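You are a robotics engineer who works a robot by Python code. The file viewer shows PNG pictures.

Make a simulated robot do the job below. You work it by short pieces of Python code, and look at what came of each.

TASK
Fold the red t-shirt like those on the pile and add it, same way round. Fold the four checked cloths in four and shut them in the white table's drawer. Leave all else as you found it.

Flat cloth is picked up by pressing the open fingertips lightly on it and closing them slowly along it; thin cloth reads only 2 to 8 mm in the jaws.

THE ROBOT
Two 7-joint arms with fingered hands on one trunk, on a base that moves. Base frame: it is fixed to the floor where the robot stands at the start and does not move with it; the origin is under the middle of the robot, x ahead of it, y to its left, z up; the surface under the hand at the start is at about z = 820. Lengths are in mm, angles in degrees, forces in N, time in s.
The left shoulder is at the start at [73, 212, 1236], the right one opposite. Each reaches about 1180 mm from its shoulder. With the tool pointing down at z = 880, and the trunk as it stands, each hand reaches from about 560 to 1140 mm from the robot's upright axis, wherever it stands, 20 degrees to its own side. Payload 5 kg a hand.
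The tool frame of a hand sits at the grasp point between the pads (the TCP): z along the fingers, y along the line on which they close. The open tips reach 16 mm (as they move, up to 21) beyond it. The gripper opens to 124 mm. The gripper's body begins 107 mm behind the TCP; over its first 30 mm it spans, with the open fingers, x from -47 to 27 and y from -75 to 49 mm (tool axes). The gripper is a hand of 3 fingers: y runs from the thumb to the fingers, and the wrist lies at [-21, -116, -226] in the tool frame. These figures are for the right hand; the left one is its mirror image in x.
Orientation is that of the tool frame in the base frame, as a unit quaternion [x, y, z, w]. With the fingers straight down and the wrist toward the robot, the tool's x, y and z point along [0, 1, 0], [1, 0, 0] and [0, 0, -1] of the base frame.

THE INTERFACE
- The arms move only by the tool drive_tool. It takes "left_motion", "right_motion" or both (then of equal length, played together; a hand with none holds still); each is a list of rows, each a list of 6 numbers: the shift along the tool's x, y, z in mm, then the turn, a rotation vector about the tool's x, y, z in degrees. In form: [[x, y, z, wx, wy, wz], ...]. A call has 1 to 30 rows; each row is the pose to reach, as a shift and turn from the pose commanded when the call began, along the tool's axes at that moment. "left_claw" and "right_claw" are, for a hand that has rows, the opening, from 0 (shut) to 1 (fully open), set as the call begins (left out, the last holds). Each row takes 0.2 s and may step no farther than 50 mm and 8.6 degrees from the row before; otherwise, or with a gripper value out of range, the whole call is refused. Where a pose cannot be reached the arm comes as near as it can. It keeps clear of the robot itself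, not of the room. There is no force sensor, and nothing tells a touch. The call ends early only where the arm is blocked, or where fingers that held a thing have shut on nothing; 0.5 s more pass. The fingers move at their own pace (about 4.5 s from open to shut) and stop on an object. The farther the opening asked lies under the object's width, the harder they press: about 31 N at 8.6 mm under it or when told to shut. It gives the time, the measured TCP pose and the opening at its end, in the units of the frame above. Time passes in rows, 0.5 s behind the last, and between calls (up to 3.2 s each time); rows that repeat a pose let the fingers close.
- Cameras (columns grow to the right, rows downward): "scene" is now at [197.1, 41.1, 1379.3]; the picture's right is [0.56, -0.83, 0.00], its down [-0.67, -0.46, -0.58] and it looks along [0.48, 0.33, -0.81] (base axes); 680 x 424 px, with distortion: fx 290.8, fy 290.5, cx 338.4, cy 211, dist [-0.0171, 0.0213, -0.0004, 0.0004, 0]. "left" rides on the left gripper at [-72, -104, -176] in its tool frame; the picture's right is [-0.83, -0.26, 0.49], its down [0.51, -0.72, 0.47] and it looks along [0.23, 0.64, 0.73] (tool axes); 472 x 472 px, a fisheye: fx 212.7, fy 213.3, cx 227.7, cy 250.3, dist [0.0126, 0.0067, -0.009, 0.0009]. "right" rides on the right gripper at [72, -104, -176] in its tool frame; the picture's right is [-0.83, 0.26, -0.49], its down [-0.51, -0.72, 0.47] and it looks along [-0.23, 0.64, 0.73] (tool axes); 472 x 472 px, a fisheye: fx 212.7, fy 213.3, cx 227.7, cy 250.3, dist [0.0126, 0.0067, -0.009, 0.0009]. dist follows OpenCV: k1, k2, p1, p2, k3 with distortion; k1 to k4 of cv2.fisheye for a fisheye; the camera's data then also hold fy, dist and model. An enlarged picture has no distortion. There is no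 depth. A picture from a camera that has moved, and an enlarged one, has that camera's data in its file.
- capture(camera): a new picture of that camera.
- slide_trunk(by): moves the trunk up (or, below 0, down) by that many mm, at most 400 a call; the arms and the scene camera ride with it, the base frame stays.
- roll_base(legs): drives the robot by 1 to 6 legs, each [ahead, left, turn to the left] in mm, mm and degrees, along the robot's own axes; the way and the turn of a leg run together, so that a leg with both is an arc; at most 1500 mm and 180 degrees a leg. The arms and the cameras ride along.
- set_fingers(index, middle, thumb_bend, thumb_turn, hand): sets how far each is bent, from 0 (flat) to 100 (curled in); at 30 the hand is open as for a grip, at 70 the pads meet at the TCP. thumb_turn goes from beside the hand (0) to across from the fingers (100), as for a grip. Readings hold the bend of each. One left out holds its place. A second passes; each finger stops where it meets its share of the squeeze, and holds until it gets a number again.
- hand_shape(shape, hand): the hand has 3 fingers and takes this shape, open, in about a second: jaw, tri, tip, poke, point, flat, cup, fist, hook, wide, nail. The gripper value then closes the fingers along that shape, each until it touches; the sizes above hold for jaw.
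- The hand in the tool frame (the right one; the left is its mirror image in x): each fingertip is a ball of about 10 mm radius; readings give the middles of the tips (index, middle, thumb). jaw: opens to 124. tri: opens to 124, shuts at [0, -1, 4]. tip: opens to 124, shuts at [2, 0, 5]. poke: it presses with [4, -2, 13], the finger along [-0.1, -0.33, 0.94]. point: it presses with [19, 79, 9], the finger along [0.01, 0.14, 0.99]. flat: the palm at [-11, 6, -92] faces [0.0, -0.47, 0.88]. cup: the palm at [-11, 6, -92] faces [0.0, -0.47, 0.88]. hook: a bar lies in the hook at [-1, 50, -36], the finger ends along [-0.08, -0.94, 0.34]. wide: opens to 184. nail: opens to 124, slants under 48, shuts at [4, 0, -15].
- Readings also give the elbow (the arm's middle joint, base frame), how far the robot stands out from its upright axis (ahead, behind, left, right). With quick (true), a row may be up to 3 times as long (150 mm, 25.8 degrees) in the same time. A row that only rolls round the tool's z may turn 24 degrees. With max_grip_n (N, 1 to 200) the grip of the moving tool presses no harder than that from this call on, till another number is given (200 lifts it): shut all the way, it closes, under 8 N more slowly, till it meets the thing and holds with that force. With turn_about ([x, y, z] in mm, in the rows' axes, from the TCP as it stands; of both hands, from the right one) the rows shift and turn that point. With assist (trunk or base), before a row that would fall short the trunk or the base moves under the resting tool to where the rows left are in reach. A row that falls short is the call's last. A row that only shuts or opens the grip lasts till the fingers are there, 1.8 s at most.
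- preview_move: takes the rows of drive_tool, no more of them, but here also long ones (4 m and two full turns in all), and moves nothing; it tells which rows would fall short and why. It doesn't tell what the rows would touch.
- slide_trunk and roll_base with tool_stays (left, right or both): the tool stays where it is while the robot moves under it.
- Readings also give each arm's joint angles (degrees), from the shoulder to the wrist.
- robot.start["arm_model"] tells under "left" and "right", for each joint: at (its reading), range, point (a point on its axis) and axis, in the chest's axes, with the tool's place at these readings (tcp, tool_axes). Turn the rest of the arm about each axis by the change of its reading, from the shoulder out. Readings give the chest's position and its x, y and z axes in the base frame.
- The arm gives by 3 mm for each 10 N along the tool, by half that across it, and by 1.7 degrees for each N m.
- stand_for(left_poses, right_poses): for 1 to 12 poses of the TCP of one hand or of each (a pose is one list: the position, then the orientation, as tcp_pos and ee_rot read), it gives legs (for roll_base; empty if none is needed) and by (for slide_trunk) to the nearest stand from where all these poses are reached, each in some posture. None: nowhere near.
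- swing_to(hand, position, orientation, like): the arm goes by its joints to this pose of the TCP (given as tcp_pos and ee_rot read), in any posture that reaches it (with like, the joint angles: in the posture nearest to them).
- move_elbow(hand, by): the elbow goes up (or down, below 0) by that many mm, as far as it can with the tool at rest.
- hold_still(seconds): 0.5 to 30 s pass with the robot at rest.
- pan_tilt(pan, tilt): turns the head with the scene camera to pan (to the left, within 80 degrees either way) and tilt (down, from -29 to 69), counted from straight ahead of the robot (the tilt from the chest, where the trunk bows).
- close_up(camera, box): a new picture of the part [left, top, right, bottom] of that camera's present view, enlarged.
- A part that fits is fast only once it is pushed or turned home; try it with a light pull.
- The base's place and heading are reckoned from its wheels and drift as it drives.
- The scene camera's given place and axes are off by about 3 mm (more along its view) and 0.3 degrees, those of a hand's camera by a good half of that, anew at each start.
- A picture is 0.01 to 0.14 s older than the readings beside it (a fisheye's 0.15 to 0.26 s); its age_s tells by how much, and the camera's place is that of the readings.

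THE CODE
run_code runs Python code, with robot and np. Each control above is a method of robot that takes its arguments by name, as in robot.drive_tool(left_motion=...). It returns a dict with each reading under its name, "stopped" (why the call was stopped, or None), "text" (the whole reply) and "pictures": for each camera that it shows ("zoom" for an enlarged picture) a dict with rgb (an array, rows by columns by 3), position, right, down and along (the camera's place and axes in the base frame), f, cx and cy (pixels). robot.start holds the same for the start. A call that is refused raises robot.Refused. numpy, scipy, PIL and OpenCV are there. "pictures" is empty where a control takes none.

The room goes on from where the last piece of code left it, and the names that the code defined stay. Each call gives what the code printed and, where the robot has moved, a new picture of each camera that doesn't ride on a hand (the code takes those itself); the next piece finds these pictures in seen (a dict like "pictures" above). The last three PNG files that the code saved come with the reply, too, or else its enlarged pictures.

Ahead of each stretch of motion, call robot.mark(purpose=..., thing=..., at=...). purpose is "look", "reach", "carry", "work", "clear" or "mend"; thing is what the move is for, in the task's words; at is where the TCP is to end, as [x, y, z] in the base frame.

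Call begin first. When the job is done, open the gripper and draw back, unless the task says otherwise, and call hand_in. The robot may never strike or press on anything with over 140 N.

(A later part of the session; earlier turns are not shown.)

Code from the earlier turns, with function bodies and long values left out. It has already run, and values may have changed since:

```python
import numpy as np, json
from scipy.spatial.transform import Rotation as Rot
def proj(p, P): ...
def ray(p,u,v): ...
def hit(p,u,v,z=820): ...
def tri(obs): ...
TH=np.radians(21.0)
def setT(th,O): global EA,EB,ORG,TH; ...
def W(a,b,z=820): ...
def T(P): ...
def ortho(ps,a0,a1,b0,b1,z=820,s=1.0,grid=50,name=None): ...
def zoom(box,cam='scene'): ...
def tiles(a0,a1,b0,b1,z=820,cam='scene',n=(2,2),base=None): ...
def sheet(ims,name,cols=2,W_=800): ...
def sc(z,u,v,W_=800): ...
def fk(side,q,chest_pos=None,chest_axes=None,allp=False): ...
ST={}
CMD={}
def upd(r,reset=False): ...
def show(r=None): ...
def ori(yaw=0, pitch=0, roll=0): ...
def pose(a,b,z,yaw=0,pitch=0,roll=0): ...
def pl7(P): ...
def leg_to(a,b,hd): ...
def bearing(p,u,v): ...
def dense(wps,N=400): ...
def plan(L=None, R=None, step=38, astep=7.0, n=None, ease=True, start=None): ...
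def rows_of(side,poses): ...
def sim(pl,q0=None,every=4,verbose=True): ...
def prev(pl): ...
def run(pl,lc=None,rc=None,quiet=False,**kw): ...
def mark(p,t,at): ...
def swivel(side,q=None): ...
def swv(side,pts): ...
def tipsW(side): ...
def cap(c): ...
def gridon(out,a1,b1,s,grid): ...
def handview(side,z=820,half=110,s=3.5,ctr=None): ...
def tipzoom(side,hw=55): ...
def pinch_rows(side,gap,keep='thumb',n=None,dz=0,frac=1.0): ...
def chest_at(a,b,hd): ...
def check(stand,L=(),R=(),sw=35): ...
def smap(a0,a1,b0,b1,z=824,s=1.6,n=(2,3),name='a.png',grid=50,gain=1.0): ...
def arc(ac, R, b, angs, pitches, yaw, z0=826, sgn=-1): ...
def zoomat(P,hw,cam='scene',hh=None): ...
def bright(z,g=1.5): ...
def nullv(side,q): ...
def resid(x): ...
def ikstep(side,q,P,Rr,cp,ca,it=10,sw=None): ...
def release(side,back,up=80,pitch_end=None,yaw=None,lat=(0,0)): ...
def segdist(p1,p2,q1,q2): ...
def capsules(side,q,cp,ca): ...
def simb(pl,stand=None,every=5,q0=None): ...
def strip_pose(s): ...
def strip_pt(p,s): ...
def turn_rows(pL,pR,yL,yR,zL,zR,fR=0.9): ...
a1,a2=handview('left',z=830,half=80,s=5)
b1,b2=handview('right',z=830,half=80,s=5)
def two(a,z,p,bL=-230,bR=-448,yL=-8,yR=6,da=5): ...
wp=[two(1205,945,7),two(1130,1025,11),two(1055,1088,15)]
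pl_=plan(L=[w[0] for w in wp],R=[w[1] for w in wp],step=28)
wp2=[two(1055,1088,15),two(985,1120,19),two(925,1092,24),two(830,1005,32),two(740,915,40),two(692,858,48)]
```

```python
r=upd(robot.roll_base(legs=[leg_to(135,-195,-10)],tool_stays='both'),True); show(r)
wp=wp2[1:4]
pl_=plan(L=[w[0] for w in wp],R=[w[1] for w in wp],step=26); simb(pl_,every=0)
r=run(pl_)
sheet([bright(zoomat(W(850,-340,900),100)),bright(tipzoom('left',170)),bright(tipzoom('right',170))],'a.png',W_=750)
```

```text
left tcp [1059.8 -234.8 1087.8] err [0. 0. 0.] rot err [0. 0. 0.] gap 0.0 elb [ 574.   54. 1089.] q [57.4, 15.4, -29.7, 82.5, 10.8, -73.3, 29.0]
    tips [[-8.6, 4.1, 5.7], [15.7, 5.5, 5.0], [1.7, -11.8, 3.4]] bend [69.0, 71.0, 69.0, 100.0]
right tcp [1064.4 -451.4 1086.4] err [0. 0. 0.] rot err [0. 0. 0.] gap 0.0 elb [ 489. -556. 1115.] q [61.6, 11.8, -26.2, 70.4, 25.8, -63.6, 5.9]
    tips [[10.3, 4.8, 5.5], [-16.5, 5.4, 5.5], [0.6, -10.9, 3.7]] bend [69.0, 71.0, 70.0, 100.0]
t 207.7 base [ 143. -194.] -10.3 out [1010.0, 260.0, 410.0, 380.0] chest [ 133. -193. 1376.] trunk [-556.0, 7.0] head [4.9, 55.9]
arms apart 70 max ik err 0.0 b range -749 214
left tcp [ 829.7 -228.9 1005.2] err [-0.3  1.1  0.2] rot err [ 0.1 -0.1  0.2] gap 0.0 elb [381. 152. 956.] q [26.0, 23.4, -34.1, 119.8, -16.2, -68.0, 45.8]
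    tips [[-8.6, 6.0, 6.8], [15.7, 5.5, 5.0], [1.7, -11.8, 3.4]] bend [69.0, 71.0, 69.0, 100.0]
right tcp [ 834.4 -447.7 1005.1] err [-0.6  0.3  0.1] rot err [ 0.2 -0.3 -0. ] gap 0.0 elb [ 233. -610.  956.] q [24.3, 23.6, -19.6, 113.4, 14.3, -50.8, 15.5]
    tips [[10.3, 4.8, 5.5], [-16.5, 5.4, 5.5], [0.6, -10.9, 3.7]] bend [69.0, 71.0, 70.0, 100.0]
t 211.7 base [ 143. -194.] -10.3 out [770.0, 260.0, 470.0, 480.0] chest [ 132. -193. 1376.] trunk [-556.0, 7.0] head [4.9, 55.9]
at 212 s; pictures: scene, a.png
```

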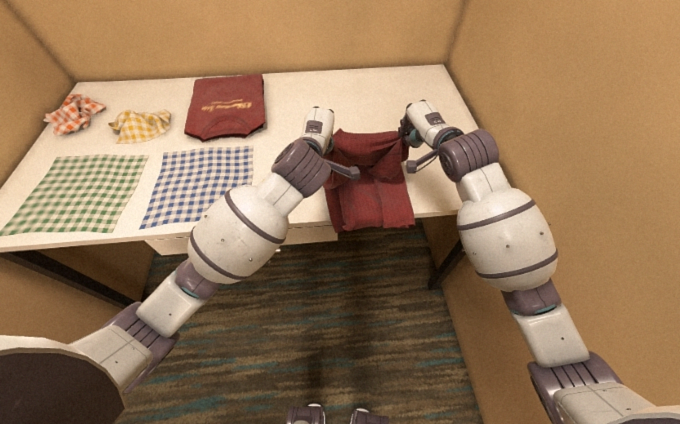

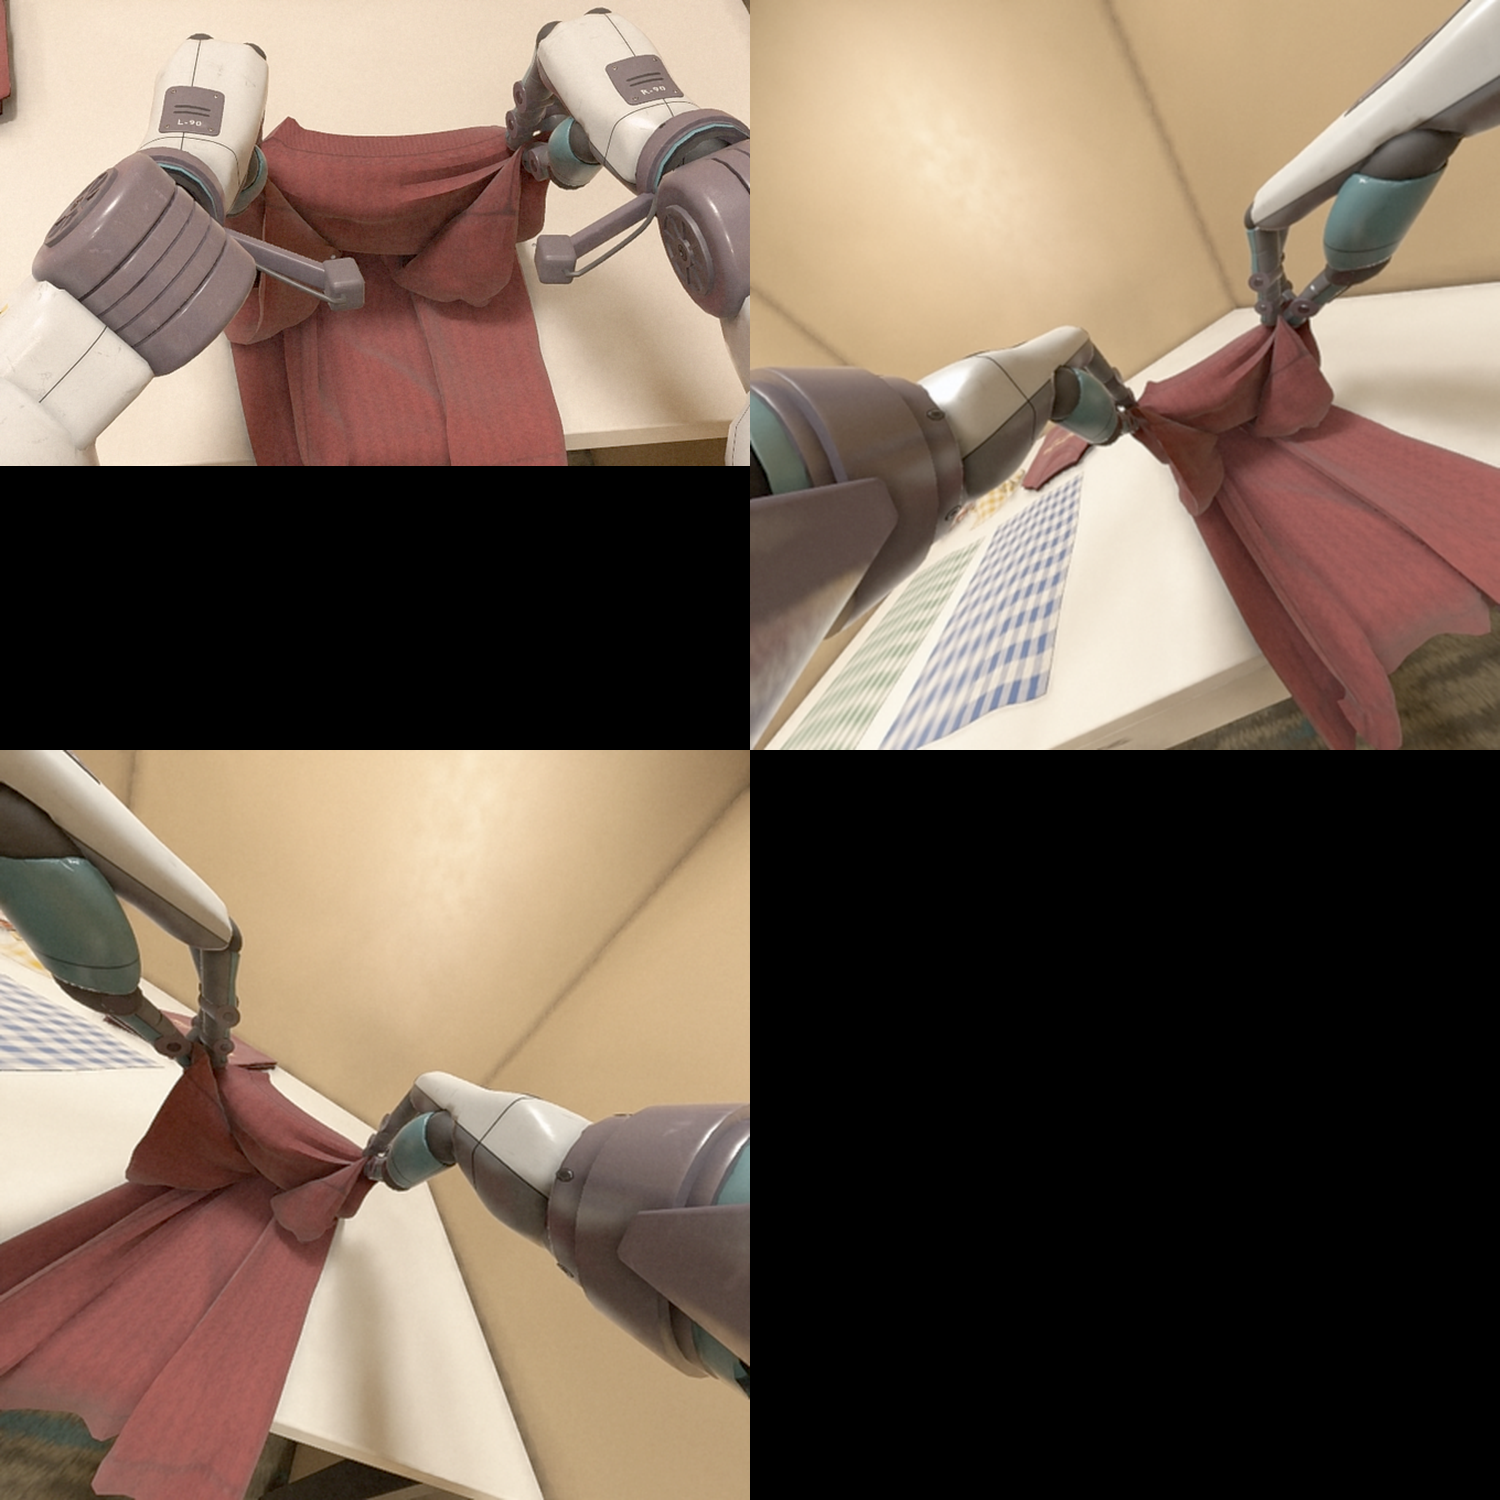

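```python
zs=zoomat(W(850,-340,900),100); zl=tipzoom('left',170); zr=tipzoom('right',170)
for n,o_ in dict(Ltip=[sc(zs,245,346,750),sc(zl,448,514,750),sc(zr,128,427,750)],Rtip=[sc(zs,478,305,750),sc(zl,535,438,750),sc(zr,308,491,750)],Rin=[sc(zs,400,265,750),sc(zl,506,430,750),sc(zr,272,450,750)]).items():
    X,e=tri(o_); print(n,T(X).round(),np.round(e,1))
sheet([bright(zoomat(W(830,-250,900),70,'right')),bright(zoomat(W(830,-420,900),70,'left'))],'a.png')
ps=smap(600,1100,-560,-130,z=828,s=1.6,gain=1.4,n=(1,1),name='b.png')
```

```text
Ltip [ 794. -229.  847.] [3.9 2.9 4.4]
Rtip [ 977. -477.  641.] [9.7 7.2 2.5]
Rin [ 849. -363.  858.] [4.3 3.1 1.3]
at 214 s; pictures: a.png, b.png
```

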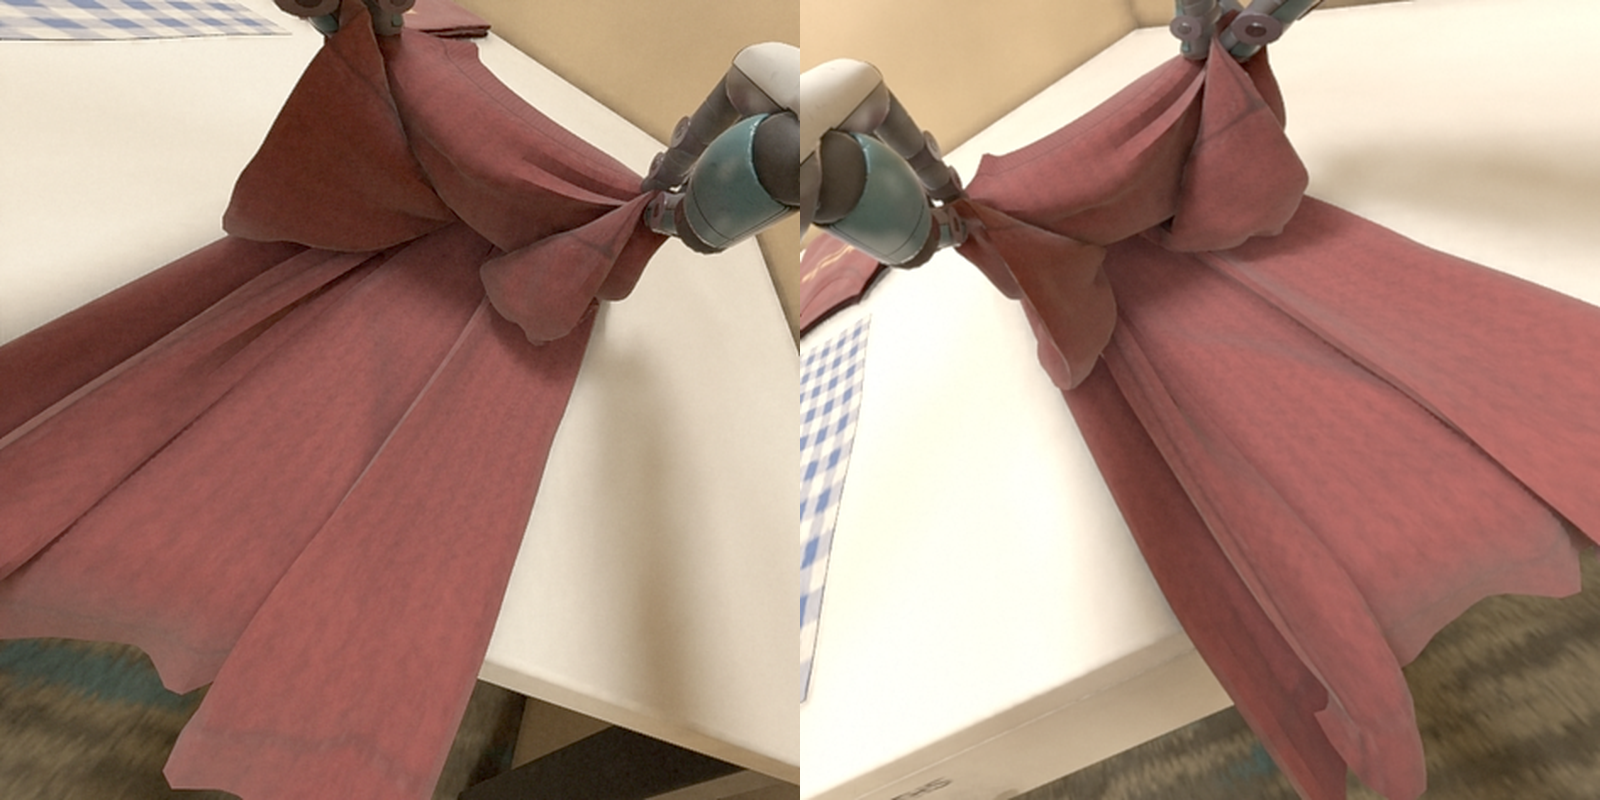

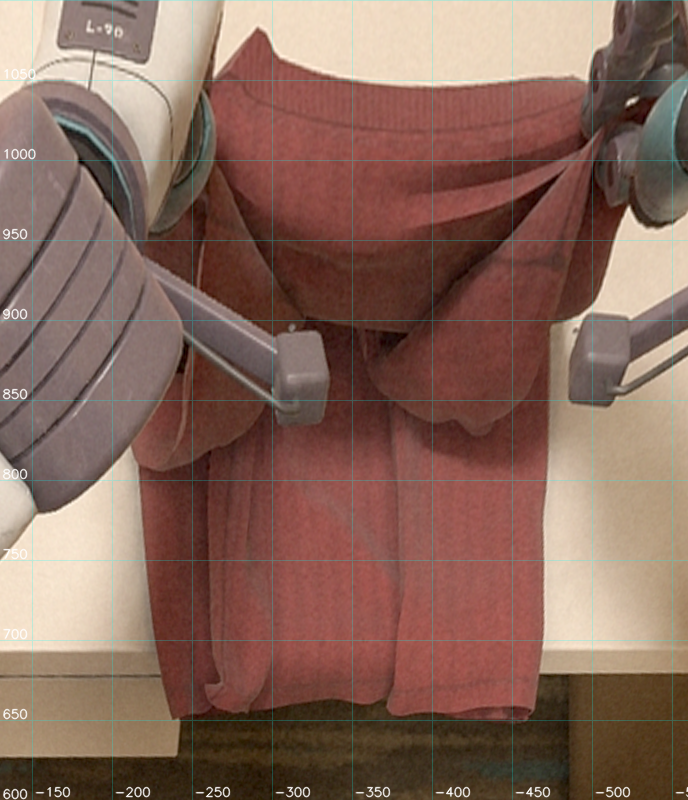

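```python
wp=[two(828,1012,32,bL=-272,bR=-462),two(800,975,35,bL=-272,bR=-455),two(765,935,38,bL=-240,bR=-452),two(728,895,42,bL=-232,bR=-450),two(700,866,46,bL=-232,bR=-450)]
pl_=plan(L=[w[0] for w in wp],R=[w[1] for w in wp],step=20); simb(pl_,every=0)
r=run(pl_)
ps=smap(560,1100,-560,-130,z=835,s=1.6,gain=1.4,n=(1,1),name='b.png')
sheet([bright(zoomat(W(830,-340,840),75)),bright(tipzoom('left',150)),bright(tipzoom('right',150))],'a.png',W_=750)
```

```text
arms apart 46 max ik err 0.0 b range -757 262
left tcp [ 700.1 -231.4  866.4] err [0.1 0.6 0.4] rot err [-0.2  0.1  0.2] gap 0.0 elb [199. 180. 924.] q [2.4, 23.1, -39.2, 116.5, -61.3, -48.3, 74.9]
    tips [[-8.6, 6.0, 6.8], [15.7, 5.5, 5.0], [0.2, -10.4, 3.1]] bend [69.0, 71.0, 69.0, 100.0]
right tcp [ 705.3 -450.   866.1] err [ 0.3 -0.   0.1] rot err [-0.  -0.1  0.1] gap 0.0 elb [  27. -556.  926.] q [-3.5, 20.9, -12.6, 113.5, 2.9, -13.6, 14.4]
    tips [[10.3, 4.8, 5.5], [-16.5, 5.4, 5.5], [0.6, -10.9, 3.7]] bend [69.0, 71.0, 70.0, 100.0]
t 218.9 base [ 143. -194.] -10.3 out [630.0, 260.0, 470.0, 460.0] chest [ 133. -193. 1376.] trunk [-556.0, 7.0] head [4.9, 55.9]
at 220 s; pictures: scene, b.png, a.png
```

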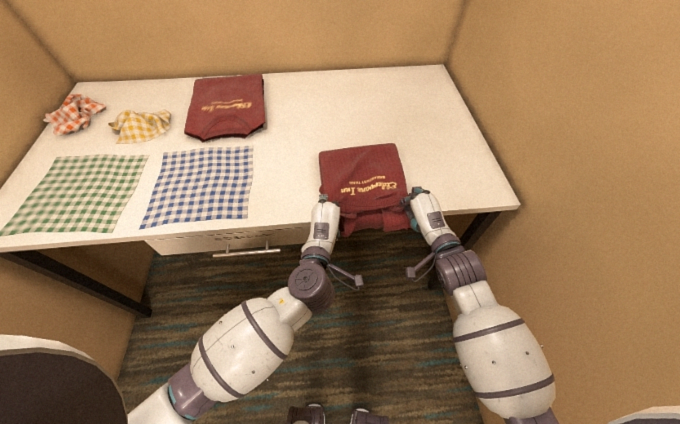

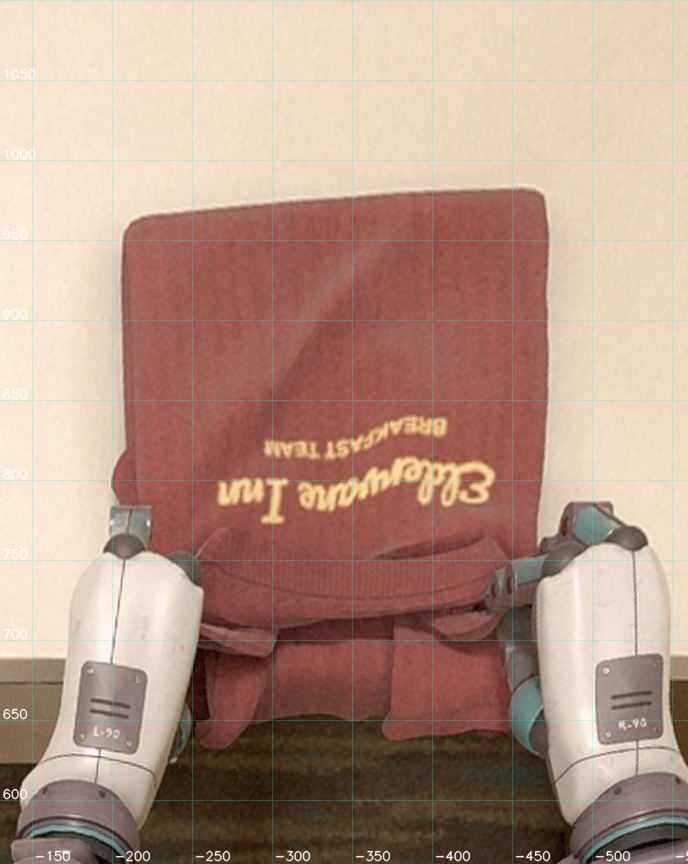

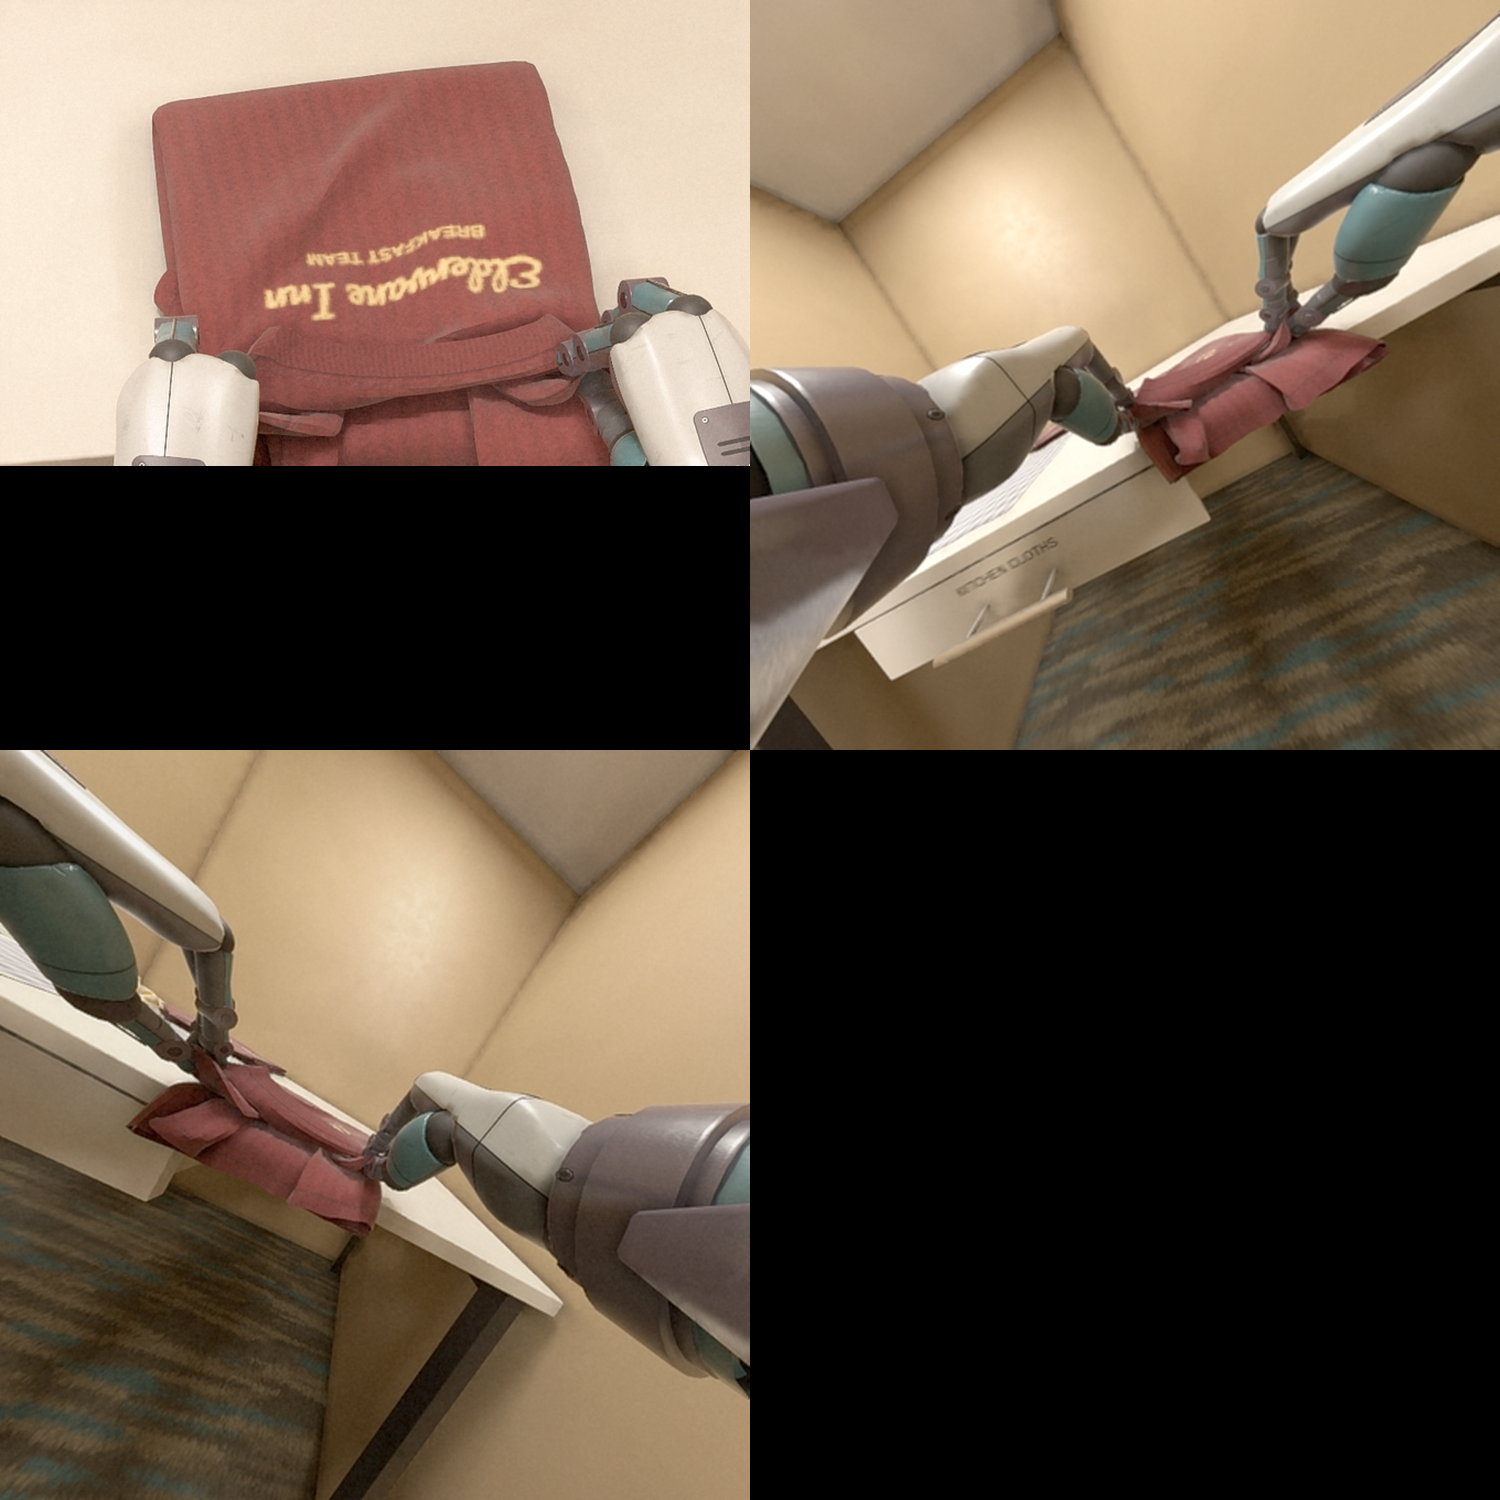

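```python
run(plan(L=[pose(692,-232,860,-8,44)],R=[pose(682,-450,859,6,44)],n=4),quiet=True)
mark('clear','red t-shirt',pose(640,-215,930))
Lr=release('left',55,70,lat=(0,18)); Rr_=release('right',50,70,lat=(0,-10))
pl_={'left':Lr,'right':Rr_}; simb(pl_,every=0)
r=run(pl_,lc=0.26,rc=0.26)
ps=smap(560,1100,-560,-130,z=835,s=1.6,gain=1.4,n=(1,1),name='b.png')
zs=zoomat(W(720,-340,840),55); zl=zoomat(W(720,-340,840),85,'left'); zr=zoomat(W(720,-340,840),85,'right')
sheet([bright(zl),bright(zr),bright(zs)],'a.png')
```

```text
arms apart 83 max ik err 0.0 b range -692 307
left tcp [ 637.5 -205.   929.6] err [-0.   1.4 -0.4] rot err [-0.1 -0.1  0.1] gap 33.1 elb [169. 220. 941.] q [-2.7, 27.5, -39.4, 130.7, -55.2, -55.0, 66.4]
    tips [[-7.9, 26.8, 5.3], [15.4, 26.9, 5.5], [-0.6, -27.7, 4.4]] bend [60.0, 60.0, 59.0, 100.0]
right tcp [ 632.  -465.1  928.6] err [-0.3  0.1 -0.4] rot err [-0.1 -0.3 -0. ] gap 34.6 elb [ -38. -586.  956.] q [-11.9, 26.1, -7.9, 127.7, 5.1, -21.1, 16.1]
    tips [[7.4, 25.9, 4.6], [-16.5, 25.9, 3.8], [-0.2, -27.8, 3.7]] bend [60.0, 60.0, 59.0, 100.0]
t 226.8 base [ 143. -194.] -10.3 out [580.0, 260.0, 500.0, 500.0] chest [ 133. -193. 1376.] trunk [-556.0, 7.0] head [4.9, 55.9]
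at 227 s; pictures: scene, b.png, a.png
```

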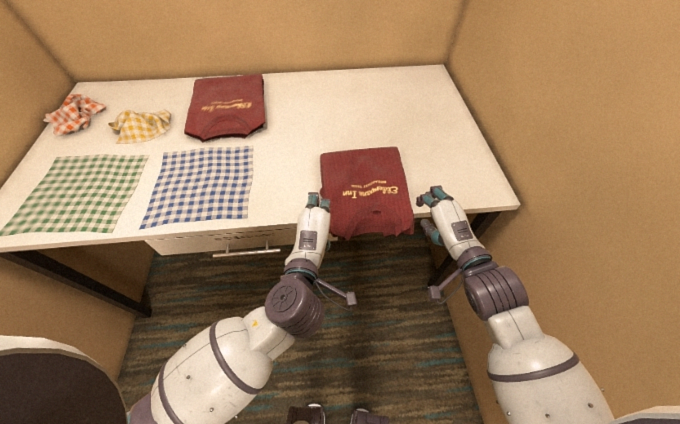

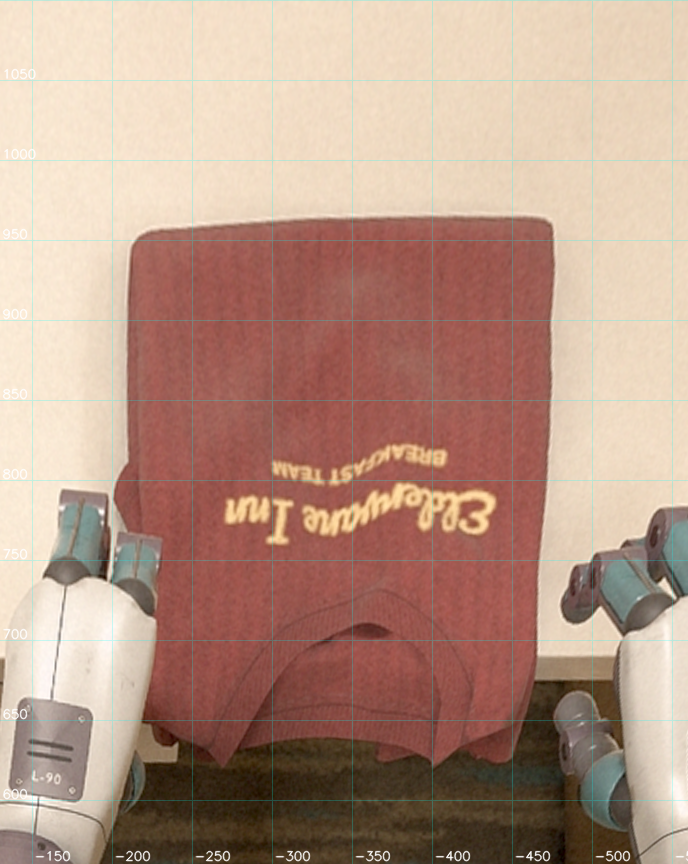

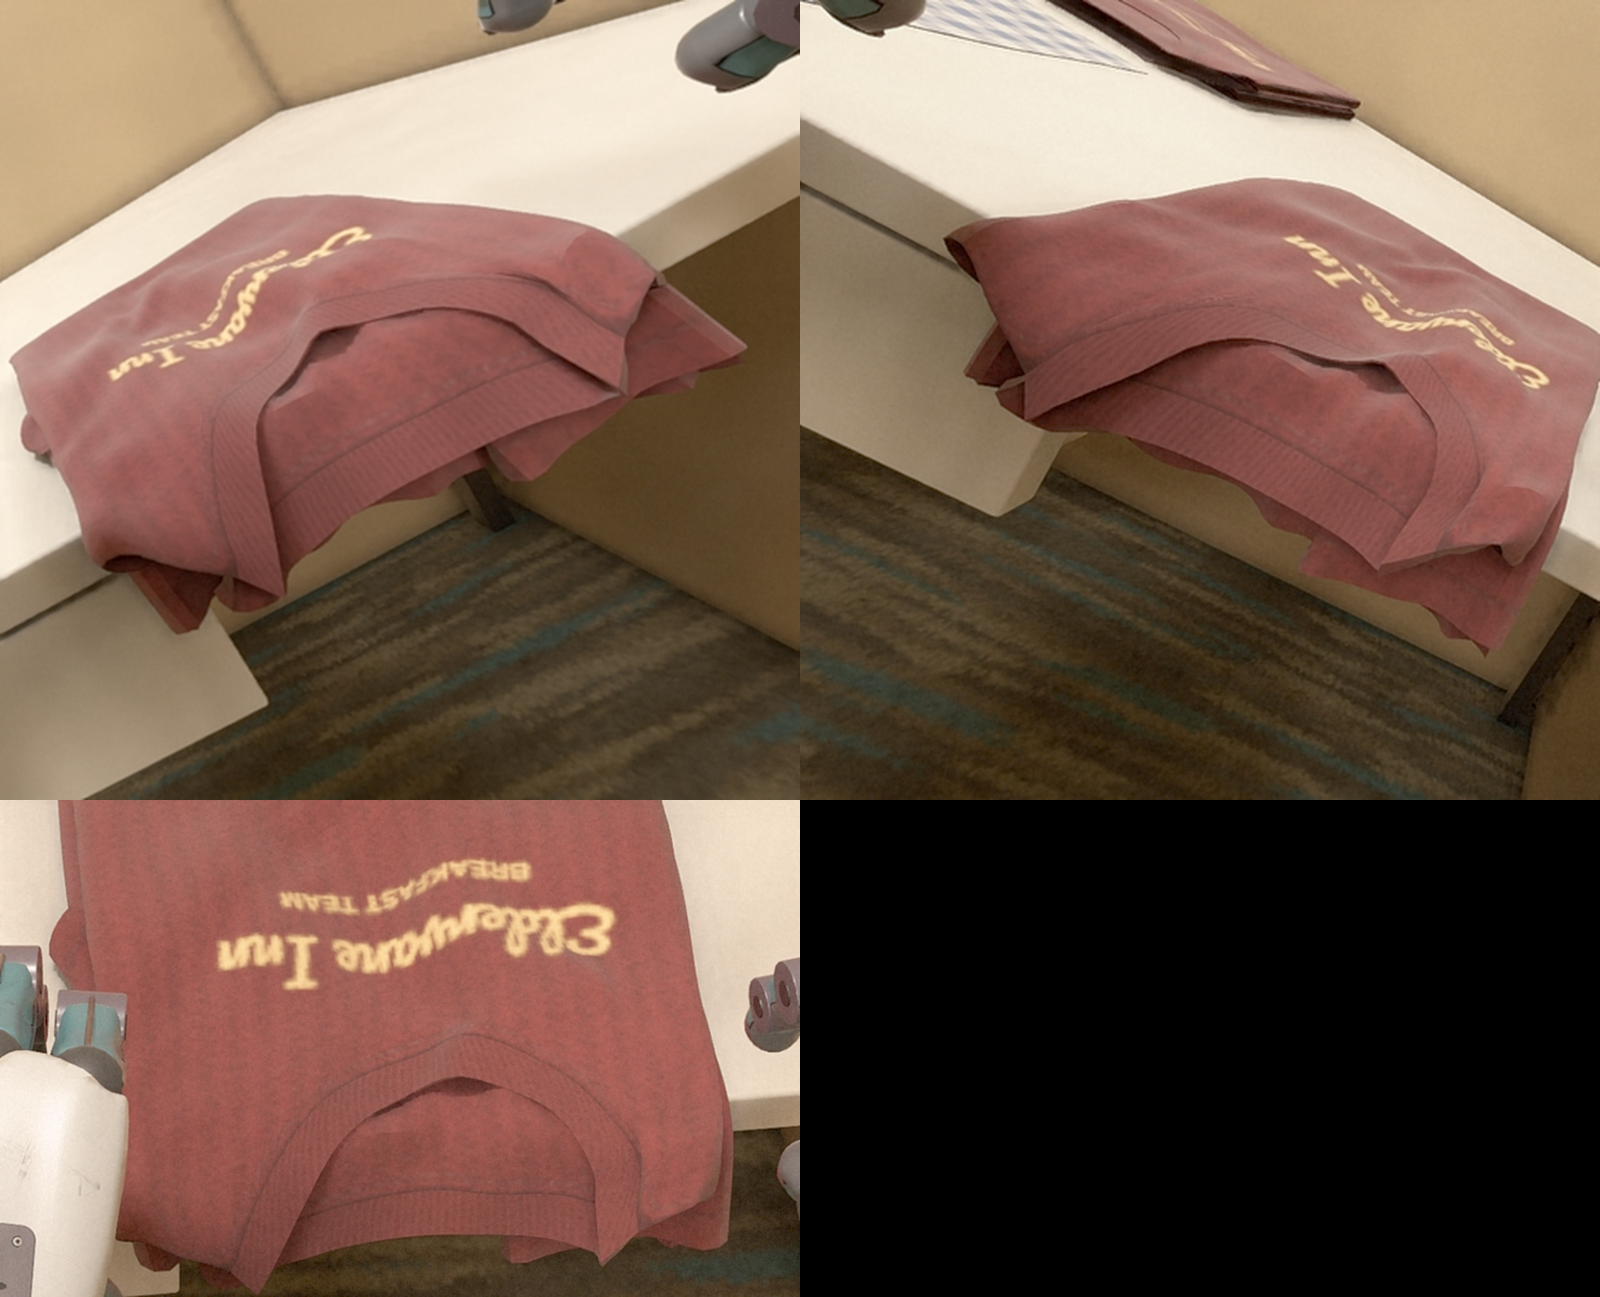

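```python
for n,o_ in dict(shL=[sc(zl,107,568),sc(zr,145,240)],hemL=[sc(zl,185,632),sc(zr,168,373)],shR=[sc(zl,662,278),sc(zr,710,563)],hemR=[sc(zl,745,348),sc(zr,687,655)],
   nkL=[sc(zl,279,598),sc(zr,226,417),sc(zs,252,492)],nkR=[sc(zl,628,394),sc(zr,581,569),sc(zs,603,466)],hemRi=[sc(zl,527,480),sc(zr,503,575)],hemLi=[sc(zl,243,612),sc(zr,197,393)],scoop=[sc(zl,325,330),sc(zr,585,362),sc(zs,460,277)],
   drawer=[sc(zl,268,704),sc(zr,202,516)]).items():
    X,e=tri(o_); print(n,T(X).round(),np.round(e,1))
for nm,z_,pts in (('L',zl,[(40,548),(5,565),(700,212),(790,160)]),('R',zr,[(50,140),(150,195),(790,545)])):
    print(nm,[T(hit(*sc(z_,u,v),820)).round() for u,v in pts])
ps=smap(640,1500,-560,330,z=820,s=1.1,gain=1.2,n=(2,2),name='b.png')
```

```text
shL [ 653. -224.  834.] [3.8 3.8]
hemL [ 675. -235.  775.] [3.6 3.6]
shR [ 664. -460.  818.] [2.9 2.9]
hemR [ 663. -473.  778.] [2.4 2.4]
nkL [ 649. -274.  790.] [1.9 5.6 3.9]
nkR [ 638. -411.  806.] [3.4 7.1 3.8]
hemRi [ 674. -388.  763.] [3. 3.]
hemLi [ 656. -260.  788.] [4.1 4.1]
scoop [ 705. -362.  847.] [3.7 6.9 3.8]
drawer [ 714. -249.  685.] [3.9 3.9]
L [array([ 703., -195.,  820.]), array([ 705., -175.,  820.]), array([ 680., -499.,  820.]), array([ 681., -538.,  820.])]
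R [array([ 712., -127.,  820.]), array([ 712., -171.,  820.]), array([ 709., -498.,  820.])]
at 227 s; pictures: b.png
```

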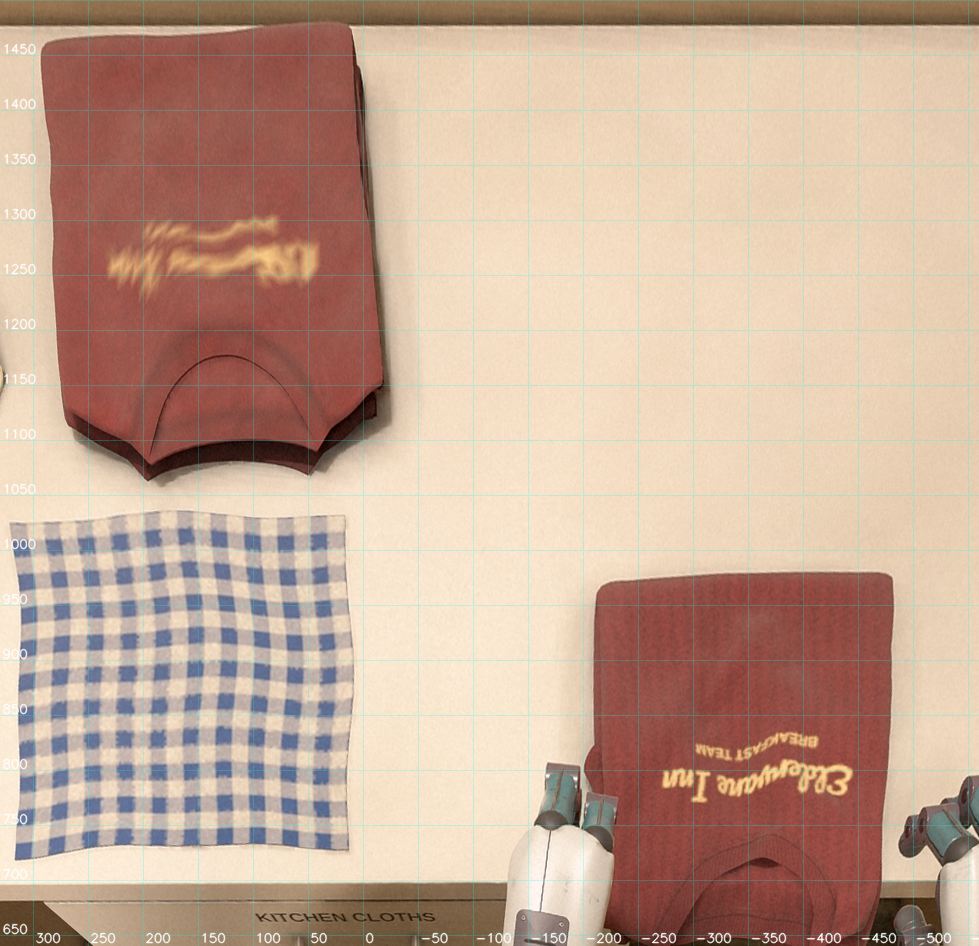

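```python
def thumb_pose(Ta,Tb,Tz,g,yaw,pitch):
    Rr=ori(yaw,pitch); return (W(Ta,Tb,Tz)-Rr.apply([0,-(g/2+10),3]),Rr)
mark('reach','red t-shirt',pose(684,-247,828))
pl_=plan(L=[pose(585,-235,885,-8,60),pose(585,-258,820,-8,77),thumb_pose(632,-266,750,100,-8,80)],R=[pose(585,-460,885,6,60),pose(585,-462,820,6,77),thumb_pose(632,-455,750,100,6,80)],step=28)
simb(pl_,every=6); prev(pl_)
```

```text
0  l tcp[ 630 -209  927] elb[198 240 951] q[  1  31 -45 130 -59 -60  72] e0 r tcp[ 626 -464  926] elb[ -43 -609  968] q[-13  29 -10 127  -5 -18  28] e0 d 121
6  l tcp[ 585 -244  860] elb[218 227 945] q[  5  31 -62 111 -97 -70 104] e0 r tcp[ 585 -461  860] elb[ -11 -715 1029] q[ -7  46 -36 111  65  43 -39] e0 d 83
12  l tcp[ 630 -266  810] elb[253 165 923] q[  11   24  -64   90 -112  -77  121] e0 r tcp[ 630 -456  810] elb[ 104 -710 1003] q[ 13  43 -59  90  61  67 -30] e0 d 53
13  l tcp[ 639 -267  810] elb[257 162 922] q[  12   23  -63   89 -112  -77  122] e0 r tcp[ 639 -454  810] elb[ 108 -704  998] q[ 13  42 -58  89  60  67 -29] e0 d 51
arms apart 51 max ik err 0.0 b range -828 318
preview: every row is in reach
at 227 s; pictures: scene
```

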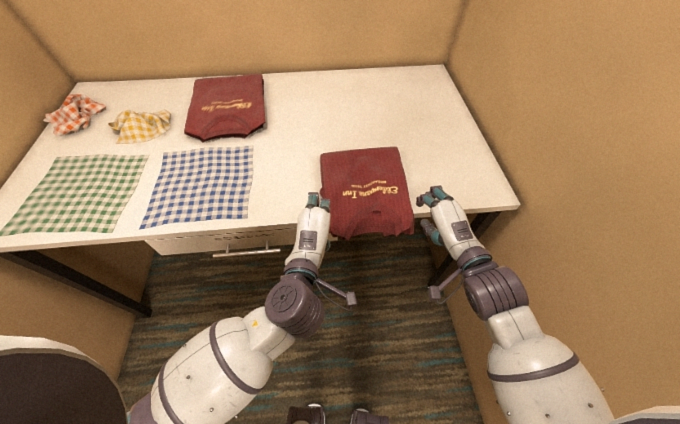

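```python
def shifted(st):
    x,y,h=ST['robot x, y, heading']; dR=Rot.from_euler('z',TH+np.radians(st[2])-np.radians(h))
    return {k:(W(st[0],st[1],0)+dR.apply(CMD[k][0]-[x,y,0]),dR*CMD[k][1]) for k in CMD}
for st in [(90,-100,-12),(70,-100,-20)]:
    S_=shifted(st); print(st,[T(S_[k][0]).round() for k in S_])
    pl_=plan(L=[pose(575,-215,865,-16,62),thumb_pose(632,-262,750,100,-20,80)],R=[pose(575,-435,865,0,62),thumb_pose(632,-452,750,100,-3,80)],step=28,start=S_)
    simb(pl_,st,every=4)
```

```text
(90, -100, -12) [array([ 584., -127.,  930.]), array([ 571., -386.,  929.])]
0  l tcp[ 582 -136  924] elb[160 326 948] q[  1  31 -45 129 -58 -59  72] e0 r tcp[ 571 -391  924] elb[-103 -510  966] q[-12  29 -10 127  -5 -18  28] e0 d 122
4  l tcp[ 575 -202  877] elb[182 297 936] q[  6  28 -55 114 -84 -56  95] e0 r tcp[ 574 -429  877] elb[-118 -468  954] q[-14  24  -7 114  35   9 -16] e0 d 101
8  l tcp[ 618 -256  821] elb[242 231 921] q[  15   21  -62   89 -110  -64  124] e0 r tcp[ 620 -451  821] elb[  46 -628 1013] q[ 14  44 -54  90  68  62 -32] e0 d 72
10  l tcp[ 639 -265  810] elb[258 208 919] q[  18   19  -62   82 -115  -66  130] e0 r tcp[ 639 -452  810] elb[  61 -599  989] q[ 15  39 -51  83  62  64 -27] e0 d 65
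arms apart 65 max ik err 0.0 b range -717 396
(70, -100, -20) [array([ 555., -196.,  930.]), array([ 506., -450.,  929.])]
0  l tcp[ 556 -197  923] elb[197 317 950] q[  1  31 -45 129 -59 -59  73] e0 r tcp[ 513 -447  922] elb[-171 -481  964] q[-11  29 -11 126  -6 -18  29] e0 d 120
4  l tcp[ 575 -215  864] elb[223 296 944] q[  6  30 -53 111 -89 -62 102] e0 r tcp[ 576 -435  864] elb[-112 -492  947] q[ -2  29 -22 105  44  17 -23] e0 d 95
8  l tcp[ 631 -258  814] elb[273 225 928] q[  15   24  -58   86 -110  -68  126] e0 r tcp[ 634 -449  814] elb[  17 -559  967] q[ 19  33 -51  80  55  55 -23] e0 d 69
9  l tcp[ 639 -265  810] elb[279 213 926] q[  16   23  -58   83 -112  -69  129] e0 r tcp[ 639 -452  810] elb[  26 -549  961] q[ 19  31 -50  77  52  57 -21] e0 d 65
arms apart 65 max ik err 0.0 b range -661 387
at 227 s; pictures: none, as the robot has not moved
```

```python
r=upd(robot.roll_base(legs=[leg_to(90,-100,-13)]),True)
pl_=plan(L=[pose(575,-215,865,-16,62),thumb_pose(628,-262,748,100,-20,80)],R=[pose(575,-435,865,0,62),thumb_pose(628,-452,748,100,-3,80)],step=24,astep=4)
prev(pl_); print(len(pl_['left']))
r=run(pl_,lc=0.8,rc=0.8)
zl=tipzoom('left',110); zr=tipzoom('right',110); zs=zoomat(W(680,-340,820),60)
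sheet([bright(zl),bright(zr),bright(zs)],'a.png')
```

```text
preview: every row is in reach
15
left tcp [ 634.6 -264.3  807.8] err [-0.4  0.3  0.2] rot err [-0.1 -0.2 -0. ] gap 98.8 elb [237. 202. 913.] q [14.4, 17.8, -57.1, 81.6, -119.8, -64.0, 132.0]
    tips [[-7.9, 58.8, 4.8], [16.8, 58.7, 5.0], [-0.3, -60.1, 4.4]] bend [38.0, 38.0, 38.0, 99.0]
right tcp [ 635.4 -451.9  808. ] err [-0.1  0.5  0.4] rot err [ 0.  -0.1 -0.1] gap 98.4 elb [  -9. -381.  903.] q [-1.0, 10.4, -4.1, 82.2, 1.0, 45.4, 9.5]
    tips [[8.2, 59.2, 4.8], [-16.1, 59.3, 4.7], [-0.1, -61.0, 3.9]] bend [38.0, 38.0, 38.0, 99.0]
t 233.2 base [  88. -100.] -12.9 out [640.0, 260.0, 420.0, 380.0] chest [  79.  -99. 1376.] trunk [-556.0, 7.0] head [4.9, 55.9]
at 233 s; pictures: scene, a.png
```

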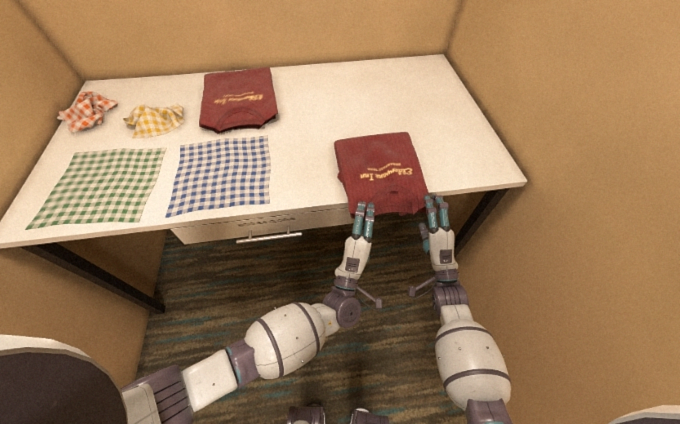

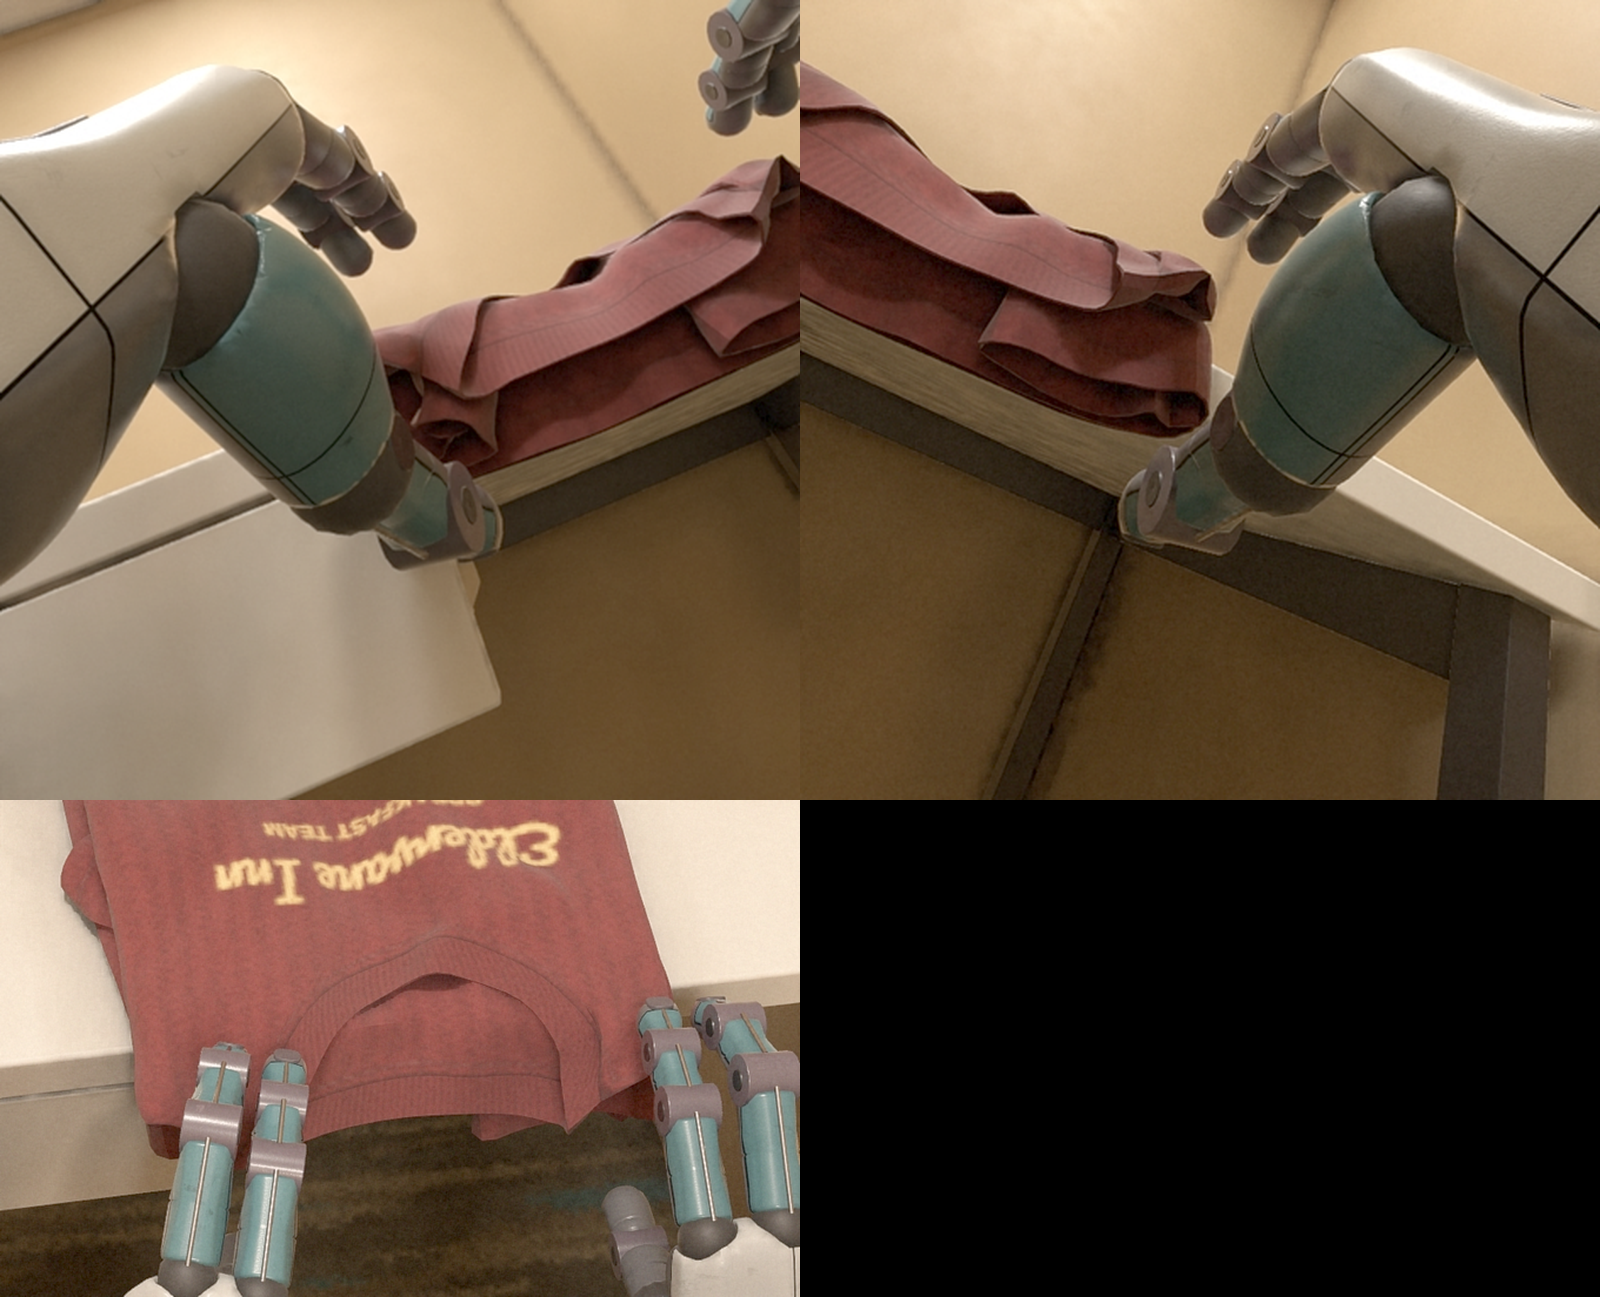

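```python
def hit_a(p,u,v,a):
    w=ray(p,u,v); t=(a-T(p['position'])[0])/(w@EA); return T(p['position']+t*w)
print(T(zl['position']).round(),T(zr['position']).round())
for a in (670,685,697):
    print(a,'L rim',[hit_a(*sc(zl,u,v),a).round() for u,v in[(480,472),(640,418),(795,340)]],'R rim',[hit_a(*sc(zr,u,v),a).round() for u,v in[(10,300),(200,390),(370,436)]])
for a in (697,):
    print('top edge L',[hit_a(*sc(zl,u,v),a).round() for u,v in[(5,530),(200,458),(5,605),(499,700),(460,565)]])
    print('top edge R',[hit_a(*sc(zr,u,v),a).round() for u,v in[(620,480),(790,578),(620,520),(790,628)]])
for n,o_ in dict(flapRi=[sc(zl,722,356),sc(zr,181,345)],nkR=[sc(zl,766,236),sc(zr,310,306),sc(zs,570,332)],nkL=[sc(zl,460,395)]).items():
    if len(o_)>1: X,e=tri(o_); print(n,T(X).round(),np.round(e,1))
print([T(hit(*sc(zs,u,v),820)).round() for u,v in[(5,267),(125,254),(690,187),(795,174)]])
for s_,z_ in(('left',zl),('right',zr)): print(s_,[T(t).round() for t in tipsW(s_)],(proj(z_,tipsW(s_))*800/z_['rgb'].shape[1]).round())
```

```text
[ 430. -266.  734.] [ 447. -370.  736.]
670 L rim [array([ 670., -273.,  761.]), array([ 670., -338.,  757.]), array([ 670., -410.,  761.])] R rim [array([ 670., -331.,  766.]), array([ 670., -399.,  767.]), array([ 670., -468.,  779.])]
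685 L rim [array([ 685., -273.,  763.]), array([ 685., -343.,  758.]), array([ 685., -419.,  762.])] R rim [array([ 685., -328.,  768.]), array([ 685., -401.,  769.]), array([ 685., -475.,  782.])]
697 L rim [array([ 697., -274.,  764.]), array([ 697., -347.,  759.]), array([ 697., -426.,  764.])] R rim [array([ 697., -326.,  769.]), array([ 697., -403.,  770.]), array([ 697., -480.,  785.])]
top edge L [array([697., -65., 818.]), array([ 697., -157.,  815.]), array([697., -66., 788.]), array([ 697., -249.,  692.]), array([ 697., -252.,  735.])]
top edge R [array([ 697., -634.,  825.]), array([ 697., -790.,  825.]), array([ 697., -638.,  806.]), array([ 697., -790.,  797.])]
flapRi [ 676. -385.  773.] [6. 6.]
nkR [ 640. -412.  799.] [4.3 5.  1. ]
[array([ 697., -161.,  820.]), array([ 696., -216.,  820.]), array([ 697., -480.,  820.]), array([ 698., -531.,  820.])]
left [array([ 646., -277.,  865.]), array([ 655., -254.,  865.]), array([ 629., -263.,  748.])] [[391. 223.]
 [346. 251.]
 [464. 511.]]
right [array([ 651., -444.,  865.]), array([ 649., -469.,  866.]), array([ 629., -452.,  747.])] [[417. 222.]
 [461. 249.]
 [346. 515.]]
at 233 s; pictures: none, as the robot has not moved
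```

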